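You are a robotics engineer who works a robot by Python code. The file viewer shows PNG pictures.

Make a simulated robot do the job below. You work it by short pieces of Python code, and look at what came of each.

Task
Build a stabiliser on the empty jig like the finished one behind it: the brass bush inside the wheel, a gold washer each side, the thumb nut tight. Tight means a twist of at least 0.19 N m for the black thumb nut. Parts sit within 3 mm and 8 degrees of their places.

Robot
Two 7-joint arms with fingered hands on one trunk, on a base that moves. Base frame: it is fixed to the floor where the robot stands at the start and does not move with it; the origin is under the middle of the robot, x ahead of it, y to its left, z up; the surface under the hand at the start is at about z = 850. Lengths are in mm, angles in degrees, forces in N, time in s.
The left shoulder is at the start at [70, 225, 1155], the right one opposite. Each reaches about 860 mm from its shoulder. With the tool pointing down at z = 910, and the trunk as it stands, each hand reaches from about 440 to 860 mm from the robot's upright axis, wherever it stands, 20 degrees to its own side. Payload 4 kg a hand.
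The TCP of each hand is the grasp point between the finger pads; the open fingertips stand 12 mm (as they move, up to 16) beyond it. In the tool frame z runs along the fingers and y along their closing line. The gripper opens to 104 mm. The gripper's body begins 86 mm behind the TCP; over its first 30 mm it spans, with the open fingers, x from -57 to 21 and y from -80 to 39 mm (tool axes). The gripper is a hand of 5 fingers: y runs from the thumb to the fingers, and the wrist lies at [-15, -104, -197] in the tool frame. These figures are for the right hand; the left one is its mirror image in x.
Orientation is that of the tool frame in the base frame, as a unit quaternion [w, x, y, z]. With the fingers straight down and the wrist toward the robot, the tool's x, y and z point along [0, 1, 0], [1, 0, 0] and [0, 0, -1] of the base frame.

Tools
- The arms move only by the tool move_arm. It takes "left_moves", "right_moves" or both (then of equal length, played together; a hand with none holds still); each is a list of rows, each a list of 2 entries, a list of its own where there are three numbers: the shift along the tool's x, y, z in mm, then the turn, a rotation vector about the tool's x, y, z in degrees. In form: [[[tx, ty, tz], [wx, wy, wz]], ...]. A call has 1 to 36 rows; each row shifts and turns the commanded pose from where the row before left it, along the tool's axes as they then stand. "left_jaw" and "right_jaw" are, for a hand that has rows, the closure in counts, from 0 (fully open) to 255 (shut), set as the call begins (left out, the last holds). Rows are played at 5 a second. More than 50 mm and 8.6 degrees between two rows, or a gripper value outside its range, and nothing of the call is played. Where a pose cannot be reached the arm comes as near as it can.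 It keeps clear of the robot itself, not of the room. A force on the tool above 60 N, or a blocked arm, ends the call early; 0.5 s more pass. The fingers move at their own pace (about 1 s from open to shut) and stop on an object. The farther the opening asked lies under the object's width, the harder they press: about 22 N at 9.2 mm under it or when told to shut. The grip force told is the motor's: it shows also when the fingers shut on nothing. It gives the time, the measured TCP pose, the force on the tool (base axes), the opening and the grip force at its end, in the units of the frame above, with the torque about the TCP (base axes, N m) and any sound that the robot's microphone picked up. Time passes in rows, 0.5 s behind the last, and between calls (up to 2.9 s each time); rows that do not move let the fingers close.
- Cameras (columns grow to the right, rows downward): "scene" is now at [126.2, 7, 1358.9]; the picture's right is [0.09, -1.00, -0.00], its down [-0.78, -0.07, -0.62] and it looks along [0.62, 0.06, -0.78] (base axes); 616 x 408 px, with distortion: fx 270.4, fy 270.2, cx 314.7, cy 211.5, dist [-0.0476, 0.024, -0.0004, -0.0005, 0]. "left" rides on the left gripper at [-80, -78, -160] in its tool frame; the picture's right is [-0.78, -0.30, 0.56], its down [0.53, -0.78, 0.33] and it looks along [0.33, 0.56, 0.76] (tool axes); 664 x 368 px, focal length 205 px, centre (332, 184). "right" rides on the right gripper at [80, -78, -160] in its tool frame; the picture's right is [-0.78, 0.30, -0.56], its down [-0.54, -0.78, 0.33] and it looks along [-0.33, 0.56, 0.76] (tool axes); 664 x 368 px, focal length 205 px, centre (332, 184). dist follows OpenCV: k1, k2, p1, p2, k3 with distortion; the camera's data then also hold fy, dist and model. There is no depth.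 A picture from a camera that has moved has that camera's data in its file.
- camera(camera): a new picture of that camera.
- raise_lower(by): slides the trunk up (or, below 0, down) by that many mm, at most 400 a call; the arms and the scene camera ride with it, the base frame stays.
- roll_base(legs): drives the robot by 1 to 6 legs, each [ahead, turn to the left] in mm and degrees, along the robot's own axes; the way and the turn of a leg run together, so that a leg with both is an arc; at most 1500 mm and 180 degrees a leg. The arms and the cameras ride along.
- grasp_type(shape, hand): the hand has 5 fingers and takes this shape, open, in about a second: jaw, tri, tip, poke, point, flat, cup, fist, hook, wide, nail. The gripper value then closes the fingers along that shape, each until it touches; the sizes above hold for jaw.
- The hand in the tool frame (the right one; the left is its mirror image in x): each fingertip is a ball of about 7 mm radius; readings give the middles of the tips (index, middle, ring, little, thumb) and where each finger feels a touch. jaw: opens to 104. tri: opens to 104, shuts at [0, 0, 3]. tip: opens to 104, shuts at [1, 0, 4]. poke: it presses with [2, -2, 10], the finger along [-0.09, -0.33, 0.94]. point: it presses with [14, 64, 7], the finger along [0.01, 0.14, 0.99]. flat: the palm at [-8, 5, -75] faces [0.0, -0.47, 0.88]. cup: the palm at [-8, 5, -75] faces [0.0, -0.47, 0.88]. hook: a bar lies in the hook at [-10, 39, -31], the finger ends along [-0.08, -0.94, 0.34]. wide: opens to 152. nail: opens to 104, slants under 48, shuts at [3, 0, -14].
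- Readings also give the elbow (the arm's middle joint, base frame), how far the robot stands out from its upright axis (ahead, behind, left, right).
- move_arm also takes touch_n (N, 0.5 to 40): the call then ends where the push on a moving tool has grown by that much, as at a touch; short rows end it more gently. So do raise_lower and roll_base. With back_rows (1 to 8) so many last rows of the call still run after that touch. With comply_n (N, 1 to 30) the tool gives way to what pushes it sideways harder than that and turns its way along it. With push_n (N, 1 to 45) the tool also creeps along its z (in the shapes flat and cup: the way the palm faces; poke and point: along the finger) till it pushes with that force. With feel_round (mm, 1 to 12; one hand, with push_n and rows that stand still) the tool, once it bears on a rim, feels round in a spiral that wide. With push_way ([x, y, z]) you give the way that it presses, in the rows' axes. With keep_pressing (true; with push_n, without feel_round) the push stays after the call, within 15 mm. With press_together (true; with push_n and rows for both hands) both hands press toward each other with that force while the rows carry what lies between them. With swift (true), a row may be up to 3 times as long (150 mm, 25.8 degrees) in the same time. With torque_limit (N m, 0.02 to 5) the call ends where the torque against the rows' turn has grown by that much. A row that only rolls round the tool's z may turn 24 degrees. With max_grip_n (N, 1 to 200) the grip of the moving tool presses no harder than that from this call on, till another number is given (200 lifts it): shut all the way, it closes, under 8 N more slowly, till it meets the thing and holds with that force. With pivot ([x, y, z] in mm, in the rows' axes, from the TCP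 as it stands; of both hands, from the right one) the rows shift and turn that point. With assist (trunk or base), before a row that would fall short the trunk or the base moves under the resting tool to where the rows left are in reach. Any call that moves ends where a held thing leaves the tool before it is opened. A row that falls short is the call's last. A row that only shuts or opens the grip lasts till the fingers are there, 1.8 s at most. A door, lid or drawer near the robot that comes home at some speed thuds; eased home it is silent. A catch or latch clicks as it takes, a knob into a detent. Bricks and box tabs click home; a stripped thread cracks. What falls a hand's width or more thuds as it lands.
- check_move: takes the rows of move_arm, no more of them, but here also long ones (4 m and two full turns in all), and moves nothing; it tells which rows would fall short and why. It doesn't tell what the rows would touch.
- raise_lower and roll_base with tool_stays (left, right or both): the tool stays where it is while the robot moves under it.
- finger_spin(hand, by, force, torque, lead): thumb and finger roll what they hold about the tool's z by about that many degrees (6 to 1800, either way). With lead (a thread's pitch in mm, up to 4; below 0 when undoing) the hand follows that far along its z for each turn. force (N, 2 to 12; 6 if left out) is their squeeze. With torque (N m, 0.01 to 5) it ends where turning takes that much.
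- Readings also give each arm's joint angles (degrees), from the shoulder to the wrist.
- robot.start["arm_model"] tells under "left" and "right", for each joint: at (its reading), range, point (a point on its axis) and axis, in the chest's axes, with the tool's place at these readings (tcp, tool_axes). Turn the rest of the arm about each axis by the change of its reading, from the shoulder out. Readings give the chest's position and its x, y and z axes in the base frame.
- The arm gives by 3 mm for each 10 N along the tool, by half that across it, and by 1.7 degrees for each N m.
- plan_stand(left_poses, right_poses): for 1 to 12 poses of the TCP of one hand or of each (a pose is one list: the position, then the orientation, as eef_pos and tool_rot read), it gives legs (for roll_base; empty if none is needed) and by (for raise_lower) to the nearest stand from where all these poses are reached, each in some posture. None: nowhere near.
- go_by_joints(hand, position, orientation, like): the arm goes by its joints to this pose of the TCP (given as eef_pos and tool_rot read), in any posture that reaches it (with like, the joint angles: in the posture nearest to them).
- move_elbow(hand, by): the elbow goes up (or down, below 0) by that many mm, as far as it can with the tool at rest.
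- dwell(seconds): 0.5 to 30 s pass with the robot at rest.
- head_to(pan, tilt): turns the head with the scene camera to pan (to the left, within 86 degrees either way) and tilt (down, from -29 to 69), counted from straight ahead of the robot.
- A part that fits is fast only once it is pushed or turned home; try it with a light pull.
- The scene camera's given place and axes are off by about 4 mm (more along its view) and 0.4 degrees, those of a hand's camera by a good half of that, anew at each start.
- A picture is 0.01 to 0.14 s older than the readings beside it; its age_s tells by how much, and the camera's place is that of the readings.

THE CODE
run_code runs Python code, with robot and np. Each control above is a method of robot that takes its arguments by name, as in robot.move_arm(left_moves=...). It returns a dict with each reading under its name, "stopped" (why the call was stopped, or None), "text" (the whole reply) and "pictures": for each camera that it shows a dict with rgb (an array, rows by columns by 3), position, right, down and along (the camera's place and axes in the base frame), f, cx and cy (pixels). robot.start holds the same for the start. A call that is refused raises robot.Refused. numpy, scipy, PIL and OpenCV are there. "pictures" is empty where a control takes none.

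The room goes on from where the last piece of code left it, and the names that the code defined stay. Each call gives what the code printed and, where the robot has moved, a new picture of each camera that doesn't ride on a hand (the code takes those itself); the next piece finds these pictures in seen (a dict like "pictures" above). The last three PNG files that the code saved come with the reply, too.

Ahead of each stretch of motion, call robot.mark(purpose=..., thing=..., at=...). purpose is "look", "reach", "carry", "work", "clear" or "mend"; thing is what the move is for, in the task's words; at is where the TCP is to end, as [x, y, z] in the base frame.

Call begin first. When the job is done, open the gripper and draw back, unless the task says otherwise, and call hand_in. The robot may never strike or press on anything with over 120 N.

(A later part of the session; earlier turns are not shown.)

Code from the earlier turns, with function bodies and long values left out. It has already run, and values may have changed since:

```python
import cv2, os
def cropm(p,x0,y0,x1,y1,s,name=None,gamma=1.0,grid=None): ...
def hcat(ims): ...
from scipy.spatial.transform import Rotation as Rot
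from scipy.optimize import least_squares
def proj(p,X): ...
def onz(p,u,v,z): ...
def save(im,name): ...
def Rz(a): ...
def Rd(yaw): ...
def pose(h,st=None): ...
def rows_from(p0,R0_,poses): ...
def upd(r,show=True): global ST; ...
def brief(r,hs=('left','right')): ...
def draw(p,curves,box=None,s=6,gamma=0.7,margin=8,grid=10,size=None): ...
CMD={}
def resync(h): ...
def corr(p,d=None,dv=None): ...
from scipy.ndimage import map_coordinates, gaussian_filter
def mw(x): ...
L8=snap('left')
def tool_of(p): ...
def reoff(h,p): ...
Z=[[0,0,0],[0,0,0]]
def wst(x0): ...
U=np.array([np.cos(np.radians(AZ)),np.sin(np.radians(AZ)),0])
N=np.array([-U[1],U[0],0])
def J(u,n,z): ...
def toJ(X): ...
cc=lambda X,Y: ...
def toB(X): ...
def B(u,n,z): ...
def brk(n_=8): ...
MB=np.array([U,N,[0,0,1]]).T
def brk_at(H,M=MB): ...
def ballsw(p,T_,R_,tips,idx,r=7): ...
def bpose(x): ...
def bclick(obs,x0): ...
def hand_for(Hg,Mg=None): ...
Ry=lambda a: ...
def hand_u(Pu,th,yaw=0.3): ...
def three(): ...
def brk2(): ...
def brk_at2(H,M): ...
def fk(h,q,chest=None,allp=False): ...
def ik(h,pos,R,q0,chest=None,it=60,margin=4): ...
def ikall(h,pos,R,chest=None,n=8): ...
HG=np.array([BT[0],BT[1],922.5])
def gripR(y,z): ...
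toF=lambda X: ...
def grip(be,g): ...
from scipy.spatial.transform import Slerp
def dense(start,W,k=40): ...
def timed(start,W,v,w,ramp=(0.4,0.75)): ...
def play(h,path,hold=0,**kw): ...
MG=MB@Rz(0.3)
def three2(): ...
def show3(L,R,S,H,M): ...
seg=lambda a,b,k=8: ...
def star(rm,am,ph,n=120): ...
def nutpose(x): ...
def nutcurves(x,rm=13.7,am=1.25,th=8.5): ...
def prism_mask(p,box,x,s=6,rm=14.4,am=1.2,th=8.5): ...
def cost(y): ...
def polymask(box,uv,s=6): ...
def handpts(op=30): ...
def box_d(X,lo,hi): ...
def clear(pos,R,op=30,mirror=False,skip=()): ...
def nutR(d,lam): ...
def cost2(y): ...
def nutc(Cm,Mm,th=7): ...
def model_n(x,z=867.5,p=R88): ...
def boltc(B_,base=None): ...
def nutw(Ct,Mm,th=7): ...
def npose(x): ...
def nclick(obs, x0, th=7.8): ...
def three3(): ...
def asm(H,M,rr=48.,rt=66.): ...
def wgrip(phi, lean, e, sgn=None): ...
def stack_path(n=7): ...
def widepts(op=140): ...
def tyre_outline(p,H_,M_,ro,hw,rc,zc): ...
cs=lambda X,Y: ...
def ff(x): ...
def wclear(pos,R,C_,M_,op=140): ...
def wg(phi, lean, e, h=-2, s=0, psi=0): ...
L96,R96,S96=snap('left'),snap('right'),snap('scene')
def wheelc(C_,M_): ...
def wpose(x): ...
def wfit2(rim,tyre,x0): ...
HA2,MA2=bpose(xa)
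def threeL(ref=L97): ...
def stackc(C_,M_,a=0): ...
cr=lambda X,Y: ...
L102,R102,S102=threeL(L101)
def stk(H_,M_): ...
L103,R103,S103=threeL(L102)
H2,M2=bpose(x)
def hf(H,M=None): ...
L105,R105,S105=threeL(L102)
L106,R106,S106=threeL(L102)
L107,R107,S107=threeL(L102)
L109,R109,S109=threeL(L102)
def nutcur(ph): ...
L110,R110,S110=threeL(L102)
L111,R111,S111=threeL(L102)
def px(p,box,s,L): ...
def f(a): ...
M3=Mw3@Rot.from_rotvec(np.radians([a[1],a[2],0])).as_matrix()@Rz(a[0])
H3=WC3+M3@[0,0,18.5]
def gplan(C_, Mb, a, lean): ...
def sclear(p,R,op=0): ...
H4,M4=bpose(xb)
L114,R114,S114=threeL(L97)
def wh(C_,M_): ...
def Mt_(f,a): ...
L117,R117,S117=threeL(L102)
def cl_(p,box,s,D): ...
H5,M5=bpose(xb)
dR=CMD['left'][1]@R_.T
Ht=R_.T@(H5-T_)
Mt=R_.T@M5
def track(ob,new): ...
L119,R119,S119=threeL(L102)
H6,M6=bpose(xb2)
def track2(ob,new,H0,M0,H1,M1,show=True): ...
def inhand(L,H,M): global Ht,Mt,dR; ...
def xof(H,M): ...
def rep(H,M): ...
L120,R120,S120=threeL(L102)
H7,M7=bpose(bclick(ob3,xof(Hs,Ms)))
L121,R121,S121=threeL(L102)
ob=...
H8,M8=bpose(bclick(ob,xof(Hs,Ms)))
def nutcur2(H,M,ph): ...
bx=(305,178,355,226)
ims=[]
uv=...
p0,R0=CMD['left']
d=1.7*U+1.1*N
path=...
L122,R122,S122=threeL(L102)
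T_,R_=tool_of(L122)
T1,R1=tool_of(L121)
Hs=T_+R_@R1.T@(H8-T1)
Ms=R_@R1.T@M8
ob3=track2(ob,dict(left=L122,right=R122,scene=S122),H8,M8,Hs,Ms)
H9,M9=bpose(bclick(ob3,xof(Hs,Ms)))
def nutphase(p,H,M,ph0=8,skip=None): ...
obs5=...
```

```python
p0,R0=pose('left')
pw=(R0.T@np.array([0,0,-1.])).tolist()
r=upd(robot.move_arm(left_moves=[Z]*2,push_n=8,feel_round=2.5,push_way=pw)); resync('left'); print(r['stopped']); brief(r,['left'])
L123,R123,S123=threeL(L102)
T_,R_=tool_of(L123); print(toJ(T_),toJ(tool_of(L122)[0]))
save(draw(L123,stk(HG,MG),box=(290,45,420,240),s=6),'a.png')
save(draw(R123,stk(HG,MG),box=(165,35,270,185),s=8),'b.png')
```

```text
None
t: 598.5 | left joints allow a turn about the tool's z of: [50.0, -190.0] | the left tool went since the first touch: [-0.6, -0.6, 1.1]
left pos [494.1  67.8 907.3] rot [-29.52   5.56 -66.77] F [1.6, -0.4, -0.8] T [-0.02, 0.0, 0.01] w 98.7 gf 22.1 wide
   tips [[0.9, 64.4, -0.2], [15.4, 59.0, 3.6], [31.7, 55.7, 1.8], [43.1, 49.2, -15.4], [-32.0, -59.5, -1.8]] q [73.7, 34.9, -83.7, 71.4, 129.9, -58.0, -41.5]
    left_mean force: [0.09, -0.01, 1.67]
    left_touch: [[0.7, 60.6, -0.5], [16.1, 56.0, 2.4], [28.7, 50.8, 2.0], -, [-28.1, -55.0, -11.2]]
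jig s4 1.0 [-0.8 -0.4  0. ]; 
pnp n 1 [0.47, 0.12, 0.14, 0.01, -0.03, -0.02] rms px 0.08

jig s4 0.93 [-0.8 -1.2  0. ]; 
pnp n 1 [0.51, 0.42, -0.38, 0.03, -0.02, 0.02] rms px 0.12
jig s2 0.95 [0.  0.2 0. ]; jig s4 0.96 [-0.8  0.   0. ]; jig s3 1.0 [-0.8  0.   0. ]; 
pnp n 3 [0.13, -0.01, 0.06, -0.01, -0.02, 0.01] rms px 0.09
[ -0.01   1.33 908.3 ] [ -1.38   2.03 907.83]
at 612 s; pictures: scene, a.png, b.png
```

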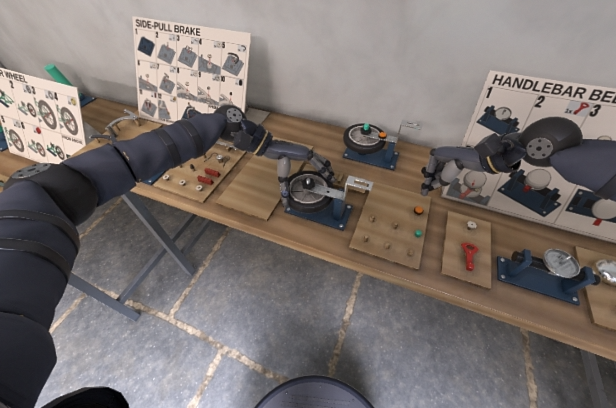

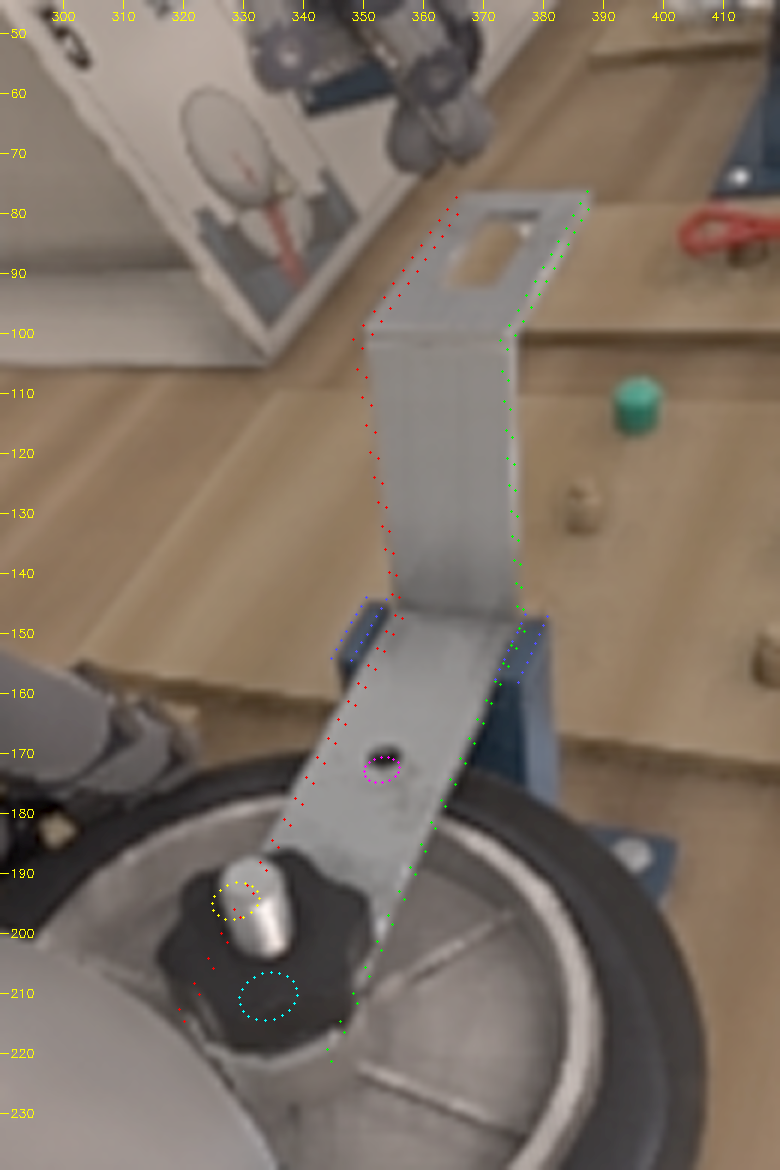

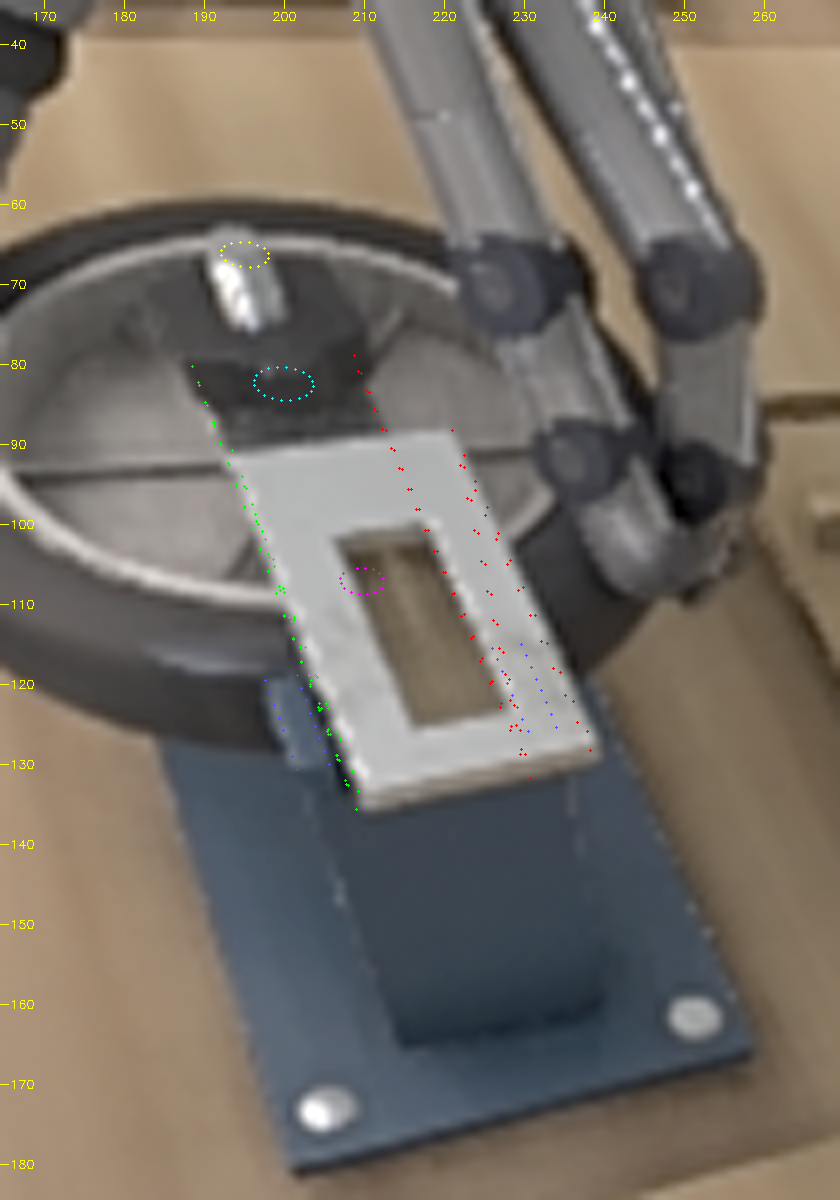

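```python
q=corr(L8)
cs=[(431.3,80.5),(436.7,73.2),(447.2,70.3),(451.7,75.2),(445.8,82.7),(435.5,85.7)]
for z in (886,887,888):
    X=np.array([toJ(onz(q,u,v,z)) for u,v in cs]); c0=X.mean(0); print(z,np.round(c0,2),np.round(np.hypot(*(X-c0)[:,:2].T),2),np.round(np.degrees(np.arctan2((X-c0)[:,1],(X-c0)[:,0]))%60,1))
def hexc(H,M,ph,z0=-39,z1=-33.7,r=7.5):
    out=[]; A=[np.array([r*np.cos(np.radians(ph+60*k)),r*np.sin(np.radians(ph+60*k)),0]) for k in range(7)]
    for z in (z0,z1): out.append(np.array([H+M@(A[k]+(A[k+1]-A[k])*t+[0,0,z]) for k in range(6) for t in np.linspace(0,1,6)]))
    out.append(np.array([H+M@(A[k]+[0,0,z]) for k in range(6) for z in np.linspace(z0,z1,6)]))
    return out
bx=(188,90,218,112)
save(hcat([cropm(R111,*bx,22,None,0.8,5),draw(R111,hexc(H3,M3,0),box=bx,s=22,gamma=0.8)]),'a.png')
bx=(298,188,316,204)
save(hcat([cropm(S111,*bx,30,None,0.8,5),draw(S111,hexc(H3,M3,0),box=bx,s=30,gamma=0.8)]),'b.png')
bx=(298,180,316,196)
save(hcat([cropm(S96,*bx,30,None,0.8,5),draw(S96,hexc(HA2,MA2,0),box=bx,s=30,gamma=0.8)]),'c.png')
```

```text
886 [  1.34   1.29 886.  ] [7.58 7.6  7.71 7.57 7.31 7.85] [ 1.1  1.5 59.6  1.2  1.4  1.6]
887 [  0.56   0.6  887.  ] [7.53 7.55 7.66 7.52 7.26 7.8 ] [ 1.1  1.5 59.6  1.2  1.4  1.6]
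888 [ -0.22  -0.09 888.  ] [7.48 7.5  7.61 7.47 7.21 7.75] [ 1.1  1.5 59.6  1.2  1.4  1.6]
at 612 s; pictures: a.png, b.png, c.png
```

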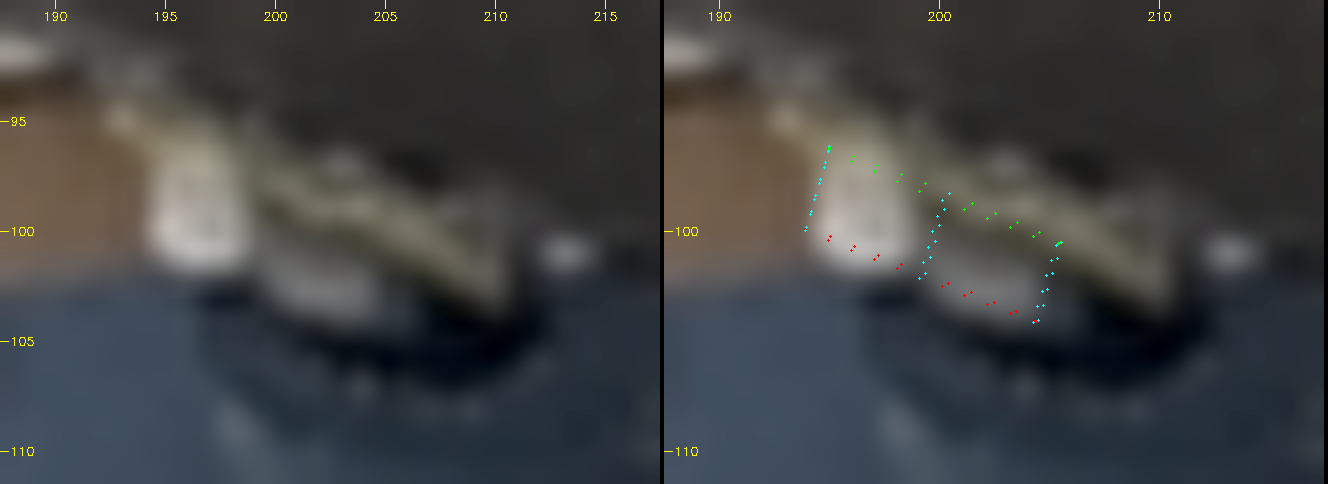

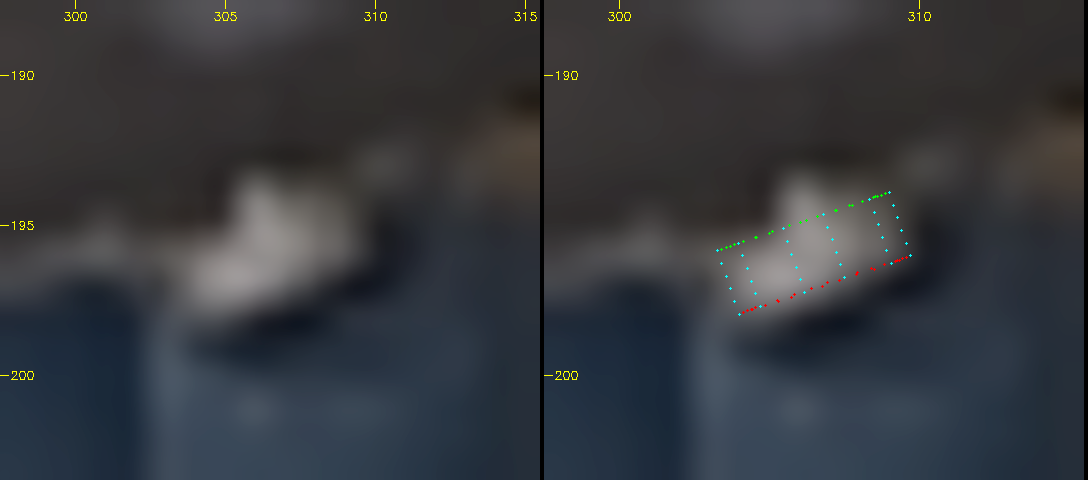

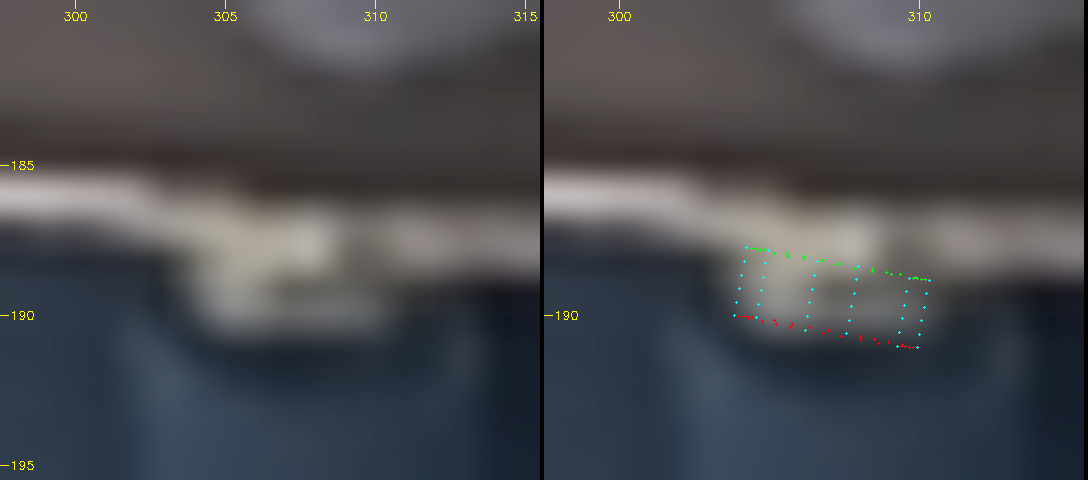

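```python
import matplotlib; matplotlib.use('Agg'); import matplotlib.pyplot as plt
fig,axs=plt.subplots(1,3,figsize=(15,5))
for ax_,p,H,M,nm in ((axs[0],R111,H3,M3,'R111'),(axs[1],S111,H3,M3,'S111'),(axs[2],S96,HA2,MA2,'S96')):
    q=corr(p); v=M.T@(q['position']-(H+M@[0,0,-36])); va=np.degrees(np.arctan2(v[1],v[0])); print(nm,'view azimuth in bracket frame',va,'mod60',va%60,'elev',np.degrees(np.arcsin(v[2]/np.linalg.norm(v))))
    e=np.array([-np.sin(np.radians(va)),np.cos(np.radians(va)),0])  # ccw tangent = picture right
    t=np.linspace(-14,14,141); g=p['rgb'].astype(float).mean(2)
    for z in (-39.5,-38,-36.5,-35,-33.5,-32):
        uv=proj(q,H+(t[:,None]*e+[0,0,z])@M.T); ax_.plot(t,map_coordinates(g,[uv[:,1],uv[:,0]],order=3),label=str(z))
    ax_.grid(); ax_.legend(); ax_.set_title(nm); ax_.set_xticks(range(-14,15,2))
plt.tight_layout(); plt.savefig('a.png',dpi=90)
ob3=track2(ob,dict(left=L123,right=R123,scene=S123),H8,M8,H9,M9,False)
H9,M9=bpose(bclick(ob3,xof(H9,M9))); rep(H9,M9)
```

```text
Traceback (most recent call last):
  File "code216", line 1, in <module>
    import matplotlib; matplotlib.use('Agg'); import matplotlib.pyplot as plt
    ^^^^^^^^^^^^^^^^^
ModuleNotFoundError: No module named 'matplotlib'
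at 612 s; pictures: none, as the robot has not moved
```

```python
ims=[]
for p,H,M,nm in ((R111,H3,M3,'R111'),(R110,H3,M3,'R110'),(S111,H3,M3,'S111'),(S96,HA2,MA2,'S96')):
    q=corr(p); v=M.T@(q['position']-(H+M@[0,0,-36])); va=np.degrees(np.arctan2(v[1],v[0])); print(nm,'view azimuth in bracket frame',round(va,1),'mod60',round(va%60,1),'elev',round(np.degrees(np.arcsin(v[2]/np.linalg.norm(v))),1))
    e=np.array([-np.sin(np.radians(va)),np.cos(np.radians(va)),0]); g=p['rgb'].astype(float).mean(2)
    t=np.arange(-13,14,1.0)
    print('   t   ',' '.join('%3d'%a for a in t))
    for z in (-39.5,-38,-36.5,-35,-33.5,-32):
        uv=proj(q,H+(t[:,None]*e+[0,0,z])@M.T); print('  %5.1f'%z,' '.join('%3d'%a for a in map_coordinates(g,[uv[:,1],uv[:,0]],order=3)))
    tt,zz=np.meshgrid(np.linspace(-16,16,641),np.linspace(-26,-44,361)); X=H+(tt[...,None]*e+zz[...,None]*np.array([0,0,1.]))@M.T
    uv=proj(q,X.reshape(-1,3)).reshape(361,641,2).astype(np.float32); im=cv2.remap(p['rgb'],uv[...,0],uv[...,1],cv2.INTER_LANCZOS4); im=(255*(im/255.)**0.7).astype(np.uint8).copy()
    for a in range(-15,16,5): cv2.line(im,(320+20*a,0),(320+20*a,12),(255,255,0),1); cv2.putText(im,str(a),(312+20*a,26),0,0.4,(255,255,0),1)
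    ims.append(im)
save(np.vstack([hcat(ims[:2]),hcat(ims[2:])]),'a.png')
ob3=track2(ob,dict(left=L123,right=R123,scene=S123),H8,M8,H9,M9,False)
H9,M9=bpose(bclick(ob3,xof(H9,M9))); rep(H9,M9)
```

```text
R111 view azimuth in bracket frame -121.0 mod60 59.0 elev -2.1
   t    -13 -12 -11 -10  -9  -8  -7  -6  -5  -4  -3  -2  -1   0   1   2   3   4   5   6   7   8   9  10  11  12  13
  -39.5  75  75  73  73  73  70  71 104 144 156 136  94  52  43  64  79  79  67  58  42  26  19  11   7   6   5   8
  -38.0  73  73  70  68  71  70  74 130 173 158 155 150  99  72  83  88  91  92  88  68  44  36  20   7   6   5   2
  -36.5  71  70  67  67  67  67  82 134 149 145 140 130  91  70  66  64  63  68  72  56  35  29  13   4   3   5   5
  -35.0  68  65  62  63  64  71  91 129 134 134 130 104  65  49  56  56  49  46  46  45  38  33  29  32  32  35  26
  -33.5  42  49  56  73  98  93 101 115 130 131 110  82  75  79  83  88  81  72  66  72  75  72  72  72  69  66  38
  -32.0  43  35  51  66  84  75  72  83  94  90  78  70  67  72  70  63  72  91  87  82  88  82  68  58  56  57  32
R110 view azimuth in bracket frame -121.0 mod60 59.0 elev -2.1
   t    -13 -12 -11 -10  -9  -8  -7  -6  -5  -4  -3  -2  -1   0   1   2   3   4   5   6   7   8   9  10  11  12  13
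  -39.5  76  76  74  74  74  70  72 105 145 157 139  95  52  44  65  81  79  67  59  41  27  20  12   7   6   5   8
  -38.0  74  74  71  70  72  71  74 131 174 161 157 152 101  73  84  89  91  93  89  69  44  37  20   7   6   6   3
  -36.5  72  71  68  67  68  69  84 136 151 147 141 132  93  70  66  66  64  68  73  56  35  31  14   5   2   4   5
  -35.0  69  66  64  63  65  72  91 130 136 135 131 106  67  50  56  57  50  47  47  45  39  34  29  32  32  35  26
  -33.5  43  49  57  74  99  94 102 117 132 132 111  83  76  80  84  89  83  73  67  72  75  74  74  73  69  67  39
  -32.0  44  35  52  68  86  76  73  83  96  92  80  72  67  73  71  63  72  92  87  82  89  83  69  59  57  58  34
S111 view azimuth in bracket frame -166.9 mod60 13.1 elev 0.3
   t    -13 -12 -11 -10  -9  -8  -7  -6  -5  -4  -3  -2  -1   0   1   2   3   4   5   6   7   8   9  10  11  12  13
  -39.5  25  34  47  57  59  59  63  70  76  79  80  80  77  72  66  59  52  46  41  36  28  21  18  20  25  29  32
  -38.0  23  27  37  48  57  67  82  99 113 124 128 126 119 111 103  94  85  79  74  63  45  28  19  19  24  28  31
  -36.5  23  29  36  41  48  62  83 104 120 129 131 128 124 124 121 112  99  88  80  67  50  32  23  23  27  29  30
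  -35.0  28  37  45  49  53  64  77  89  97 101 104 109 119 126 123 110  96  83  73  62  49  38  34  34  36  36  34
  -33.5  49  56  58  57  59  62  63  61  59  57  60  77 104 121 115  96  79  70  63  53  44  41  43  47  48  45  40
  -32.0  69  69  61  51  45  42  39  35  32  28  30  46  77 100  96  74  54  46  42  38  34  36  42  47  48  44  40
S96 view azimuth in bracket frame -167.6 mod60 12.4 elev 1.0
   t    -13 -12 -11 -10  -9  -8  -7  -6  -5  -4  -3  -2  -1   0   1   2   3   4   5   6   7   8   9  10  11  12  13
  -39.5  39  41  40  36  34  36  43  55  67  71  67  59  50  43  38  35  33  31  30  30  31  30  28  27  28  31  37
  -38.0  37  37  34  32  36  48  67  88 107 113 108  97  86  78  74  73  69  64  58  53  46  38  31  27  27  31  37
  -36.5  33  31  29  31  42  63  87 109 125 129 121 106  90  80  79  83  86  85  81  74  63  48  35  29  28  31  35
  -35.0  48  47  45  47  58  76  97 118 132 137 132 117 100  87  82  80  78  77  75  70  61  49  37  31  29  29  29
  -33.5  97 100 102 103 108 115 125 135 143 148 149 145 140 137 132 117  94  76  69  66  64  60  54  48  42  35  29
  -32.0 141 137 134 135 139 143 147 148 146 144 144 147 154 161 161 142 111  86  78  80  87  92  94  90  81  69  58

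click fit [490.86, 67.49, 926.51, 1.48, 1.62, 1.7] [-0.2 -0.4 -0.1  0.2 -0.4 -0.7 -0.5  0.2 -0.3 -0.3 -0.8  0.4 -0.7  0.3 -0.3  0.3 -0.3 -0.1 -0.6  0.2  0.1  0.3  0.1  0.4  0.5  0.2 -0.3  0.1  0.2  0. ]
H [  1.11  -1.65 926.51] rot [1.48 1.62 1.7 ] head [ -0.    -0.65 887.54] bar [ 79.96   0.8  921.31]
at 612 s; pictures: a.png
```

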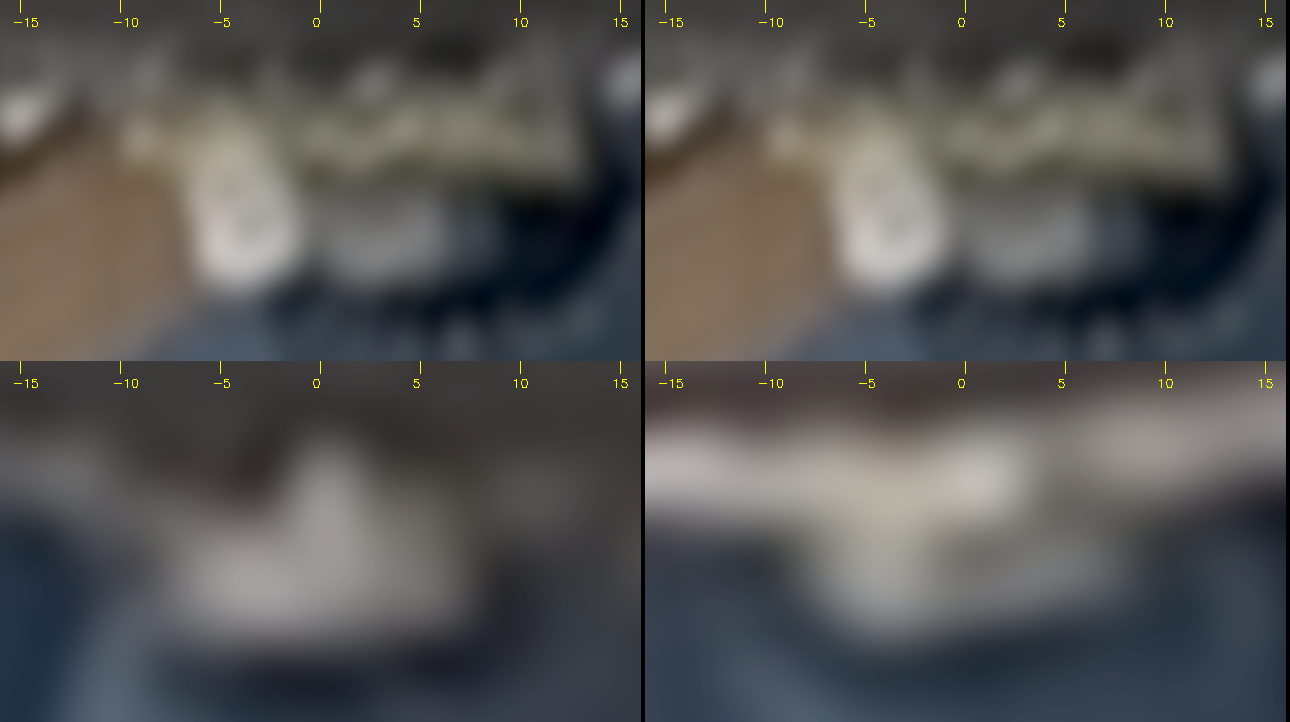

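```python
inhand(L123,H9,M9)
def Mq(yaw,tilt): return MB@Rz(yaw)@Rot.from_euler('y',tilt,degrees=True).as_matrix()
def Hq(yaw,tilt,zh): return J(0,0,zh)+Mq(yaw,tilt)@[0,0,39]
Ws=[(Hq(1.2,-1.5,893),Mq(1.2,-1.5)),(Hq(1.5,-3.5,896),Mq(1.5,-3.5)),(Hq(10,-3.5,896),Mq(10,-3.5)),(Hq(20,-3.5,893),Mq(20,-3.5))]
path=timed(CMD['left'],[hf(*w) for w in Ws],3,3,ramp=(0.3,0.6))
cl=[wclear(p,R,p+dR.T@R@(Ht-Mt[:,2]*18.5),dR.T@R@Mt,118) for p,R in path]; mn={k:min(c_[k][0] for c_ in cl) for k in cl[0]}; print(mn,len(path))
assert min(mn[k] for k in ('post','plate','bench','lboard','bboard','model'))>8
robot.mark(purpose='mend',thing='bolt head into the hex pocket',at=list(map(float,hf(Hq(20,-3.5,884),Mq(20,-3.5))[0])))
r=play('left',path)
L124,R124,S124=threeL(L102)
T_,R_=tool_of(L124); Hs=T_+R_@Ht; Ms=R_@Mt; rep(Hs,Ms)
save(draw(L124,stk(Hs,Ms),box=(290,45,420,240),s=6),'a.png')
save(draw(R124,stk(Hs,Ms),box=(170,40,310,150),s=8),'b.png')
save(draw(S124,stk(Hs,Ms),box=(290,155,385,215),s=12),'c.png')
```

```text
tool [494.03  67.75 908.3 ] reading [494.1  67.8 907.3] rot err [-0.02 -0.08 -0.04]
{'post': 21.5, 'plate': 33.9, 'bench': 38.7, 'lboard': 40.0, 'bboard': 44.3, 'model': 95.7, 'upper': 58.3, 'riser': 38.5, 'lower': 19.8, 'nut': 23.0, 'tyre': -5.2} 12
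stopped: None
t: 615.4 | left joints allow a turn about the tool's z of: [90.0, -190.0]
left pos [495.9  70.  914.3] rot [-34.62  -0.17 -48.96] F [-0.6, -0.4, -2.1] T [-0.02, 0.03, 0.01] w 98.7 gf 22.1 wide
   tips [[0.9, 63.6, 0.4], [15.4, 59.0, 3.6], [32.1, 54.8, 2.2], [43.1, 49.2, -15.4], [-32.0, -59.5, -1.8]] q [72.3, 43.5, -86.1, 84.7, 127.8, -38.2, -26.4]
    left_touch: [[1.6, 60.8, 1.3], [16.3, 55.9, 3.7], [28.6, 51.4, 2.2], -, [-28.0, -54.2, -9.9]]
   meas-cmd [ 0.75 -0.06  0.68]
jig s4 1.0 [-0.8 -0.6  0. ]; 
pnp n 1 [0.45, 0.2, 0.19, 0.02, -0.03, -0.02] rms px 0.09

jig s4 0.98 [ 0.  -1.8  0. ]; 
pnp n 1 [0.03, 0.73, -0.54, 0.05, -0.0, 0.0] rms px 0.12
jig s2 0.95 [-1.   0.4  0. ]; jig s4 0.98 [-0.6  0.   0. ]; jig s3 0.99 [-0.2 -0.2  0. ]; 
pnp n 3 [0.17, -0.02, 0.03, 0.0, -0.02, -0.01] rms px 0.11
H [ -1.71  -0.15 932.86] rot [ 0.44 -3.44 19.77] head [  0.53   0.55 893.93] bar [ 72.67  26.6  934.62]
at 628 s; pictures: scene, a.png, b.png, c.png
```

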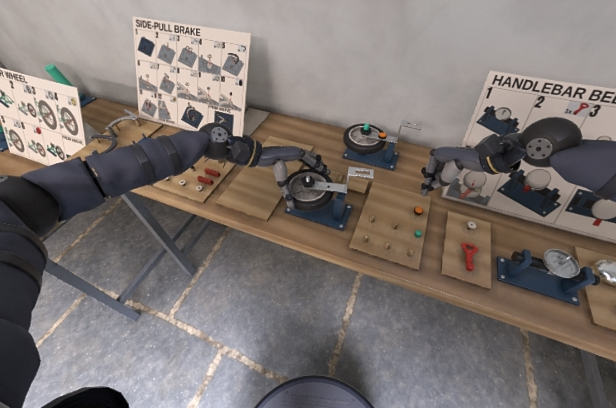

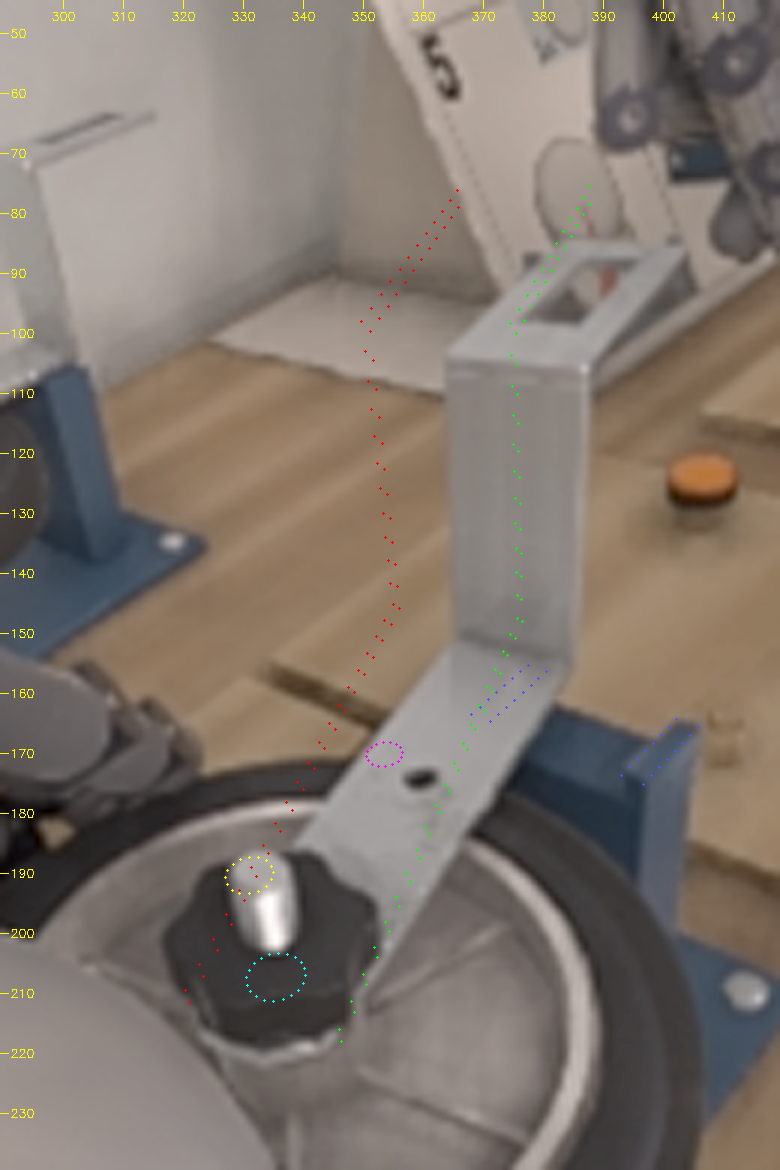

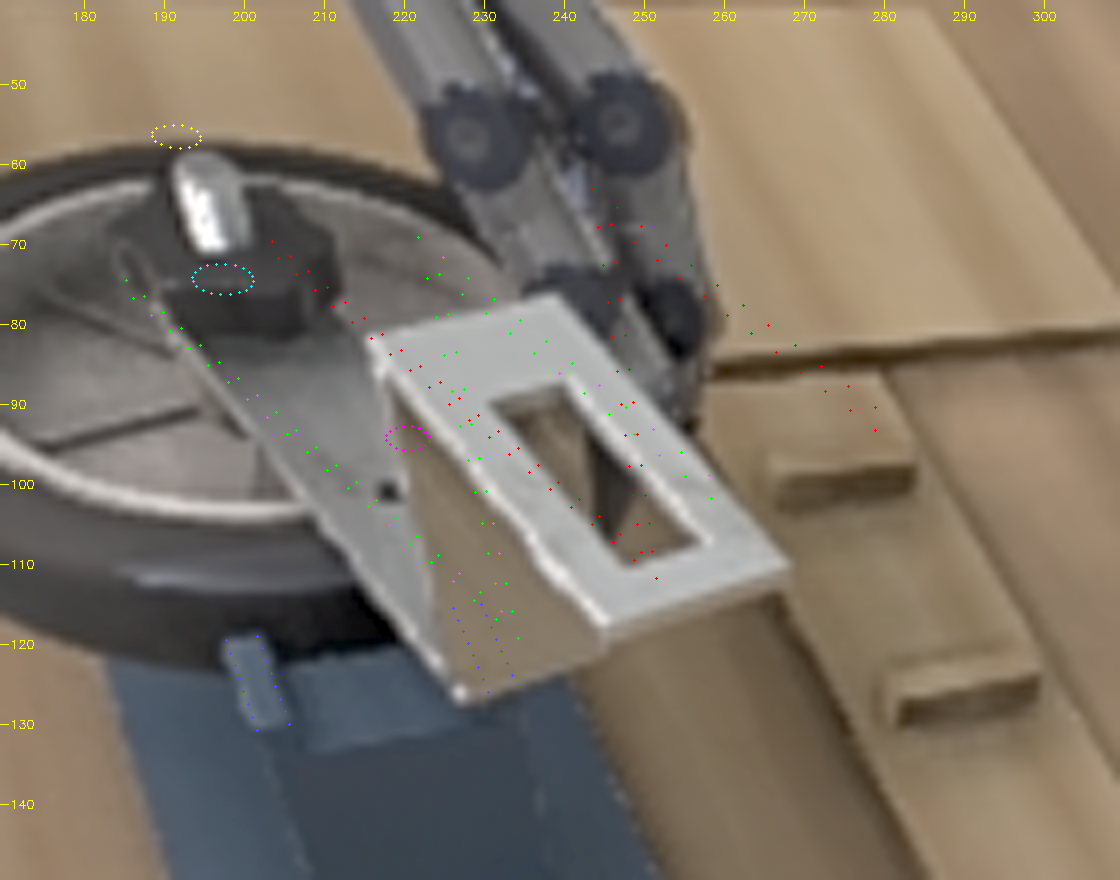

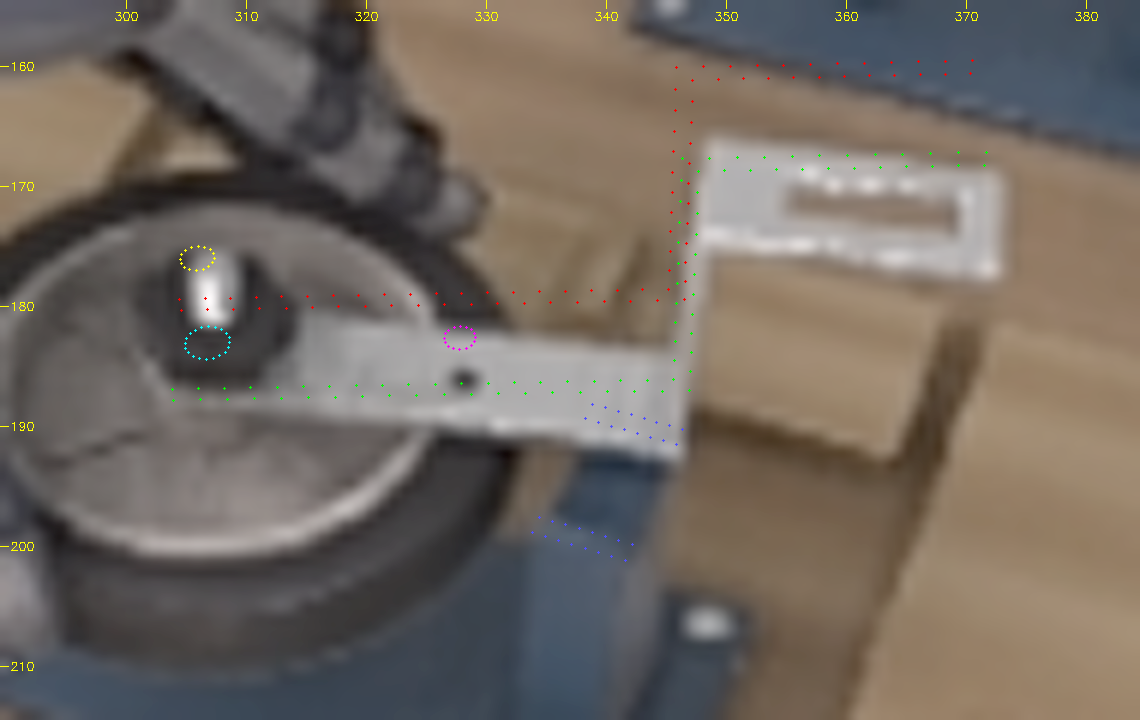

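```python
ob=cl_(L124,(290,45),6,dict(tip=(263,868),h2=(421,778),tp=(445,355),tm=(587,365),ep=(565,237),em=(690,245)))\
  +cl_(R124,(170,40),8,dict(tip=(203,165),h2=(390,491),tm=(368,337),tp=(556,294),em=(607,622),ep=(788,565)))\
  +cl_(S124,(290,155),12,dict(tip=(215,262),h2=(464,380),tp=(706,138),ep=(1002,172),em=(1000,270)))
H10,M10=bpose(bclick(ob,xof(Hs,Ms))); rep(H10,M10)
print('wheel centre',toJ(H10-M10[:,2]*18.5),[toJ(H10+M10@np.array([u,n,-3])) for u,n in ((72,-4),(88,-8),(88,-12))])
save(draw(L124,stk(H10,M10),box=(290,45,420,240),s=6),'a.png')
save(draw(R124,stk(H10,M10)+wheelc(H10-M10[:,2]*18.5,M10),box=(125,30,290,150),s=8),'b.png')
save(cropm(S124,265,150,385,220,10,None,0.6,10),'c.png')
```

```text
click fit [493.91, 67.6, 930.49, 0.2, -0.04, 12.42] [-0.7  0.1  0.1  0.2 -0.3 -0.4 -0.1  0.1 -0.7  0.1  0.1 -0.3 -0.5 -0.1  0.1 -0.1 -0.5  0.1  0.1  0.3 -0.7  0.4  0.4 -0.3  0.2  0.3  0.4  0.1  0.5  0.3  0.5
  0.2  0.3 -0.1]
H [  0.16   1.25 930.49] rot [ 0.2  -0.04 12.42] head [  0.17   1.39 891.49] bar [ 77.31  18.26 927.56]
wheel centre [  0.16   1.32 911.99] [array([ 71.33,  12.84, 927.54]), array([ 87.82,  12.38, 927.55]), array([ 88.68,   8.47, 927.53])]
at 628 s; pictures: a.png, b.png, c.png
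```

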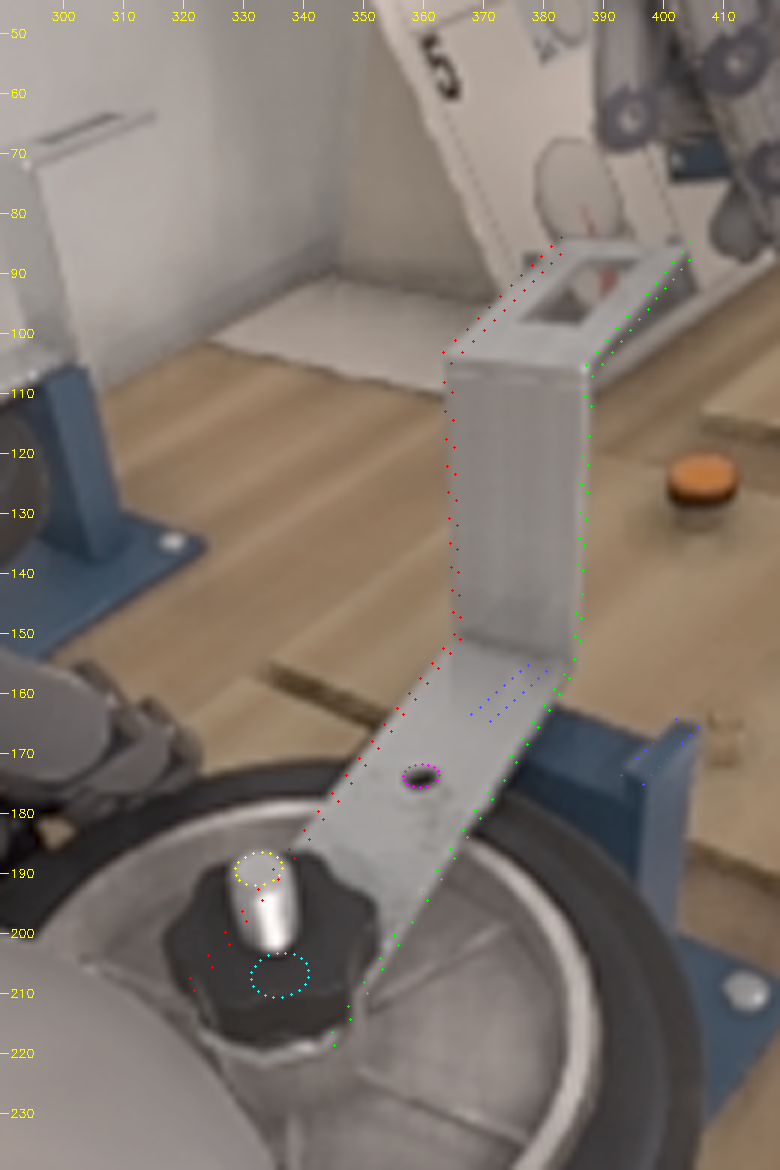

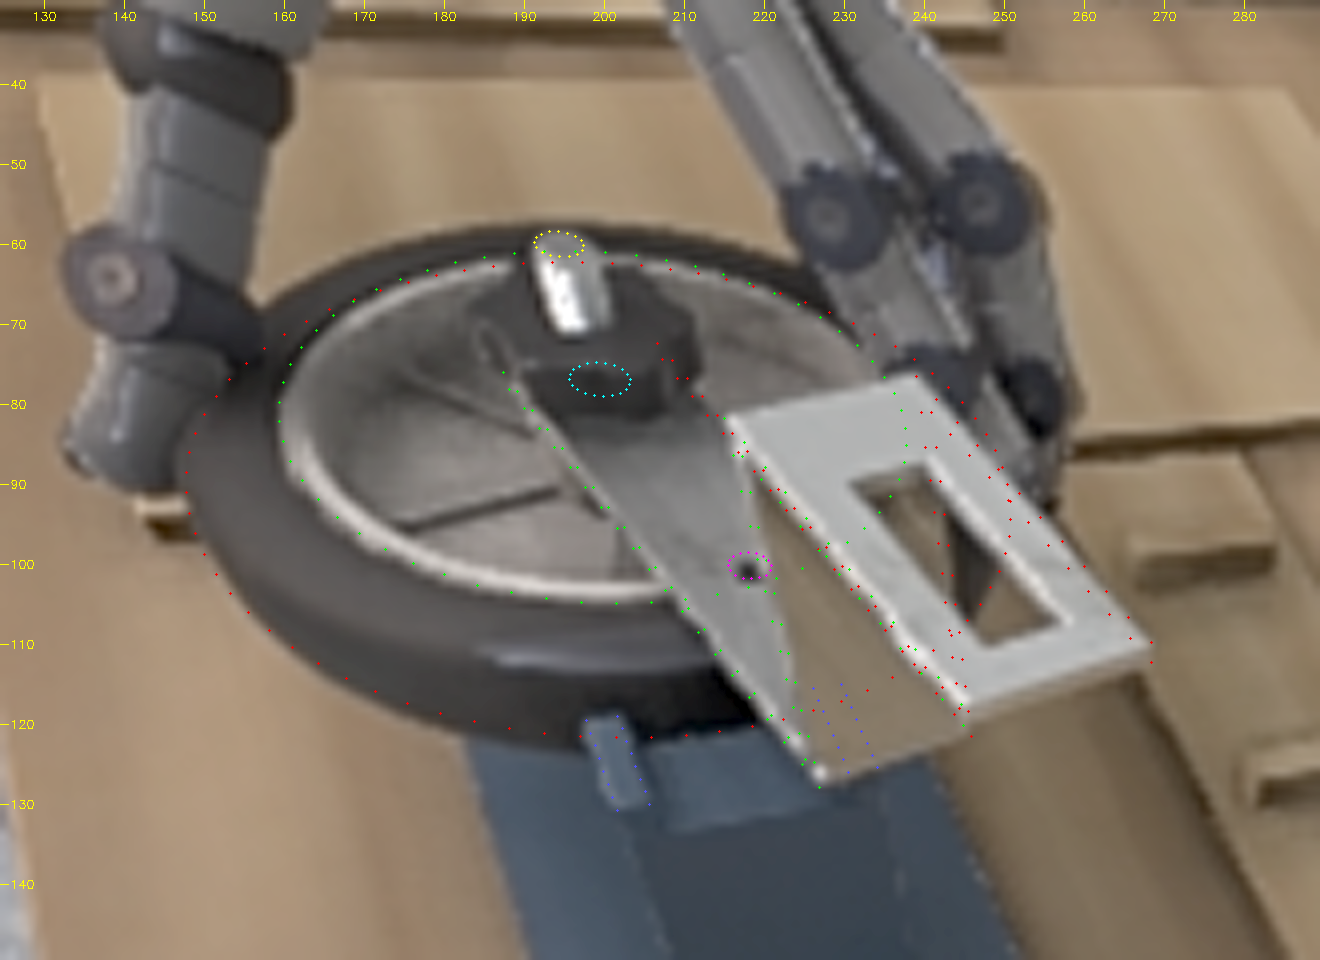

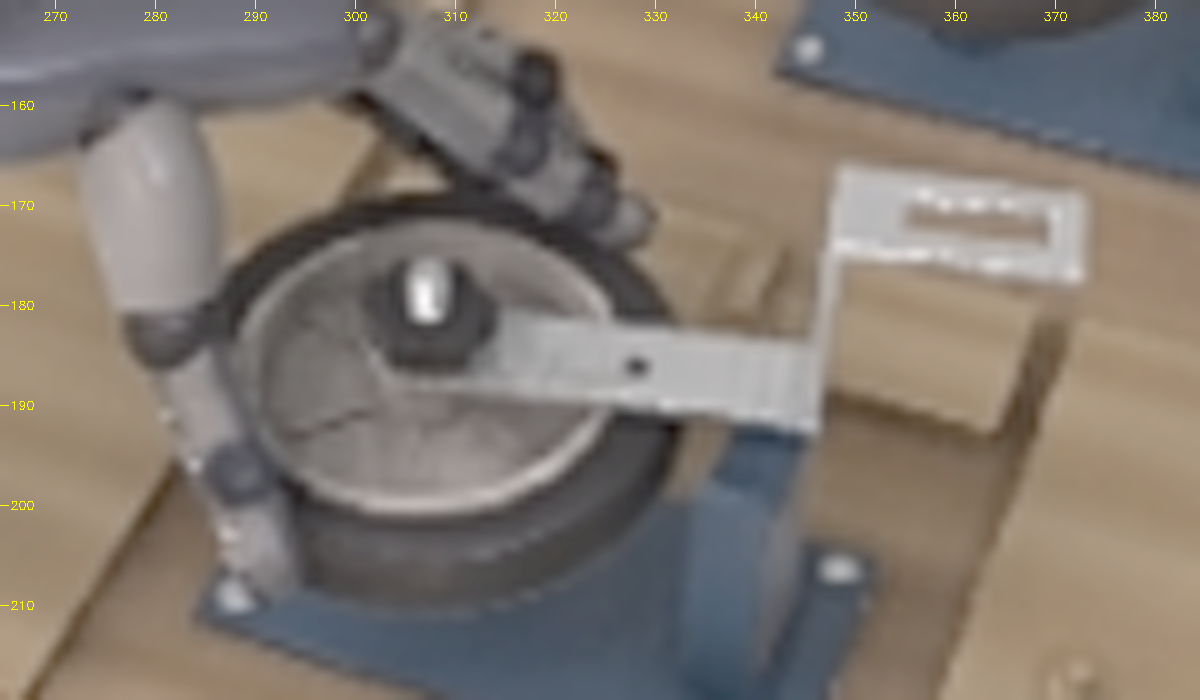

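```python
inhand(L124,H10,M10)
p0,R0=CMD['left']
d=-1.35*U-1.7*N
path=[(p0+d*f-[0,0,z_],R0) for f,z_ in ((0.4,0.3),(0.8,1.0),(1,2),(1,3),(1,3.8),(1,4.6),(1,5.3),(1,6))]
r=play('left',path,touch_n=4)
L125,R125,S125=threeL(L102)
T_,R_=tool_of(L125); Hs=T_+R_@Ht; Ms=R_@Mt
Hs,Ms=Hq(12.4,-2.5,887.5),Mq(12.4,-2.5)
ob3=track2(ob,dict(left=L125,right=R125,scene=S125),H10,M10,Hs,Ms)
H11,M11=bpose(bclick(ob3,xof(Hs,Ms))); rep(H11,M11)
save(draw(L125,stk(H11,M11),box=(290,45,420,240),s=6),'a.png')
save(draw(R125,stk(H11,M11),box=(125,30,290,150),s=8),'b.png')
reoff('right',R125)
Rr=Rd(-3); gs=(H11+M11@[126,0,53.5]+[0,0,3.0],Rr)
print(gs[0],clear(*gs,op=36,skip=('upper','riser','lower')))
def hh(pl,Rl,pr,Rr_,opl=118,opr=36):
    A=widepts(opl); B=handpts(opr); a=pl+A[:,:3]@Rl.T; b=pr+B[:,:3]@Rr_.T
    return round(float((np.linalg.norm(a[:,None]-b[None],axis=2)-A[:,3][:,None]-B[:,3][None]).min()),1)
print('hand-hand',hh(*pose('left'),*gs))
W=[(CMD['right'][0]*0.5+gs[0]*0.5+[0,0,40],Slerp([0,1],Rot.from_matrix([CMD['right'][1],Rr]))(0.6).as_matrix()),(gs[0]+[0,0,24],Rr)]
pathR=timed(CMD['right'],W,22,7); print(len(pathR),robot.check_move(right_moves=rows_from(*CMD['right'],pathR))['text'][:80])
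```

```text
tool [495.59  69.37 914.55] reading [495.9  70.  914.3] rot err [ 0.01  0.07 -0.27]
stopped: None
t: 632.8 | left joints allow a turn about the tool's z of: [90.0, -20.0]
left pos [495.8  72.  908.9] rot [-34.78  -0.34 -48.94] F [-0.7, -1.0, 1.6] T [-0.04, 0.0, -0.02] w 98.7 gf 21.8 wide
   tips [[-0.1, 62.8, -0.1], [15.6, 59.8, 3.7], [32.1, 54.8, 2.2], [43.1, 49.2, -15.4], [-32.0, -59.5, -1.8]] q [71.4, 43.6, -85.6, 84.6, 127.9, -38.2, -27.2]
    left_touch: [[-0.4, 60.8, 0.8], [16.3, 56.7, 4.0], [28.6, 51.4, 2.0], -, [-28.1, -55.2, -9.8]]
   meas-cmd [1.47 0.86 0.35]
jig s4 1.0 [-1.  -0.6  0. ]; 
pnp n 1 [0.59, 0.19, 0.19, 0.02, -0.03, -0.02] rms px 0.1

jig s4 0.97 [-0.2 -0.2  0. ]; 
pnp n 1 [0.13, 0.08, -0.06, 0.01, -0.01, 0.01] rms px 0.02
jig s4 0.98 [-0.6  0.   0. ]; jig s3 1.0 [-0.4 -0.2  0. ]; 
pnp n 2 [0.1, 0.03, 0.07, 0.0, -0.02, 0.0] rms px 0.04
l tip 0.97 [1.2 1.4]; l h2 1.0 [0. 0.]; l tp 0.97 [-1.4  0. ]; l tm 0.92 [-1.4 -0.4]; l ep 0.69 [-1. -1.]; l em 0.66 [0.4 3.2]; r tip 0.9 [0. 1.]; r h2 0.91 [ 0.6 -0.4]; r tm 0.98 [ 0.4 -2.2]; r tp 0.95 [ 0.8 -2.2]; r em 0.98 [ 1.2 -3.8]; r ep 0.88 [ 1.4 -3.4]; s tip 0.97 [0.  0.6]; s h2 0.88 [ 0.2 -0.4]; s tp 0.99 [-0.8 -1. ]; s ep 0.93 [-0.4 -1. ]; s em 0.97 [-0.4 -1.8]; 
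click fit [492.29, 69.53, 925.21, 0.05, -4.01, 13.42] [-1.4  0.2 -0.1  0.  -1.  -0.8 -0.6 -0.3 -0.6 -0.1 -0.1  0.3 -0.2  0.4 -0.3  0.6 -0.4  0.5  0.2 -0.5  0.   0.3  0.3  0.4  0.7  0.5  0.3 -0.4  0.4  0. ]
H [ -1.25  -0.84 925.21] rot [ 0.05 -4.01 13.42] head [  1.45  -0.49 886.3 ] bar [ 75.61  17.5  927.69]
tool [ 478.59 -186.17  949.31] reading [ 477.7 -188.1  951.3] rot err [ 0.07 -0.08  0.1 ]
[487.13 -52.34 990.31] {'post': 63.2, 'bolt': 116.9, 'wheel': 79.2, 'model': 125.7, 'modelbr': 172.9, 'board': 122.8}
hand-hand 84.1
9 every row is in reach
right fingertips at the last pose, as now bent (base frame
at 648 s; pictures: scene, a.png, b.png
```

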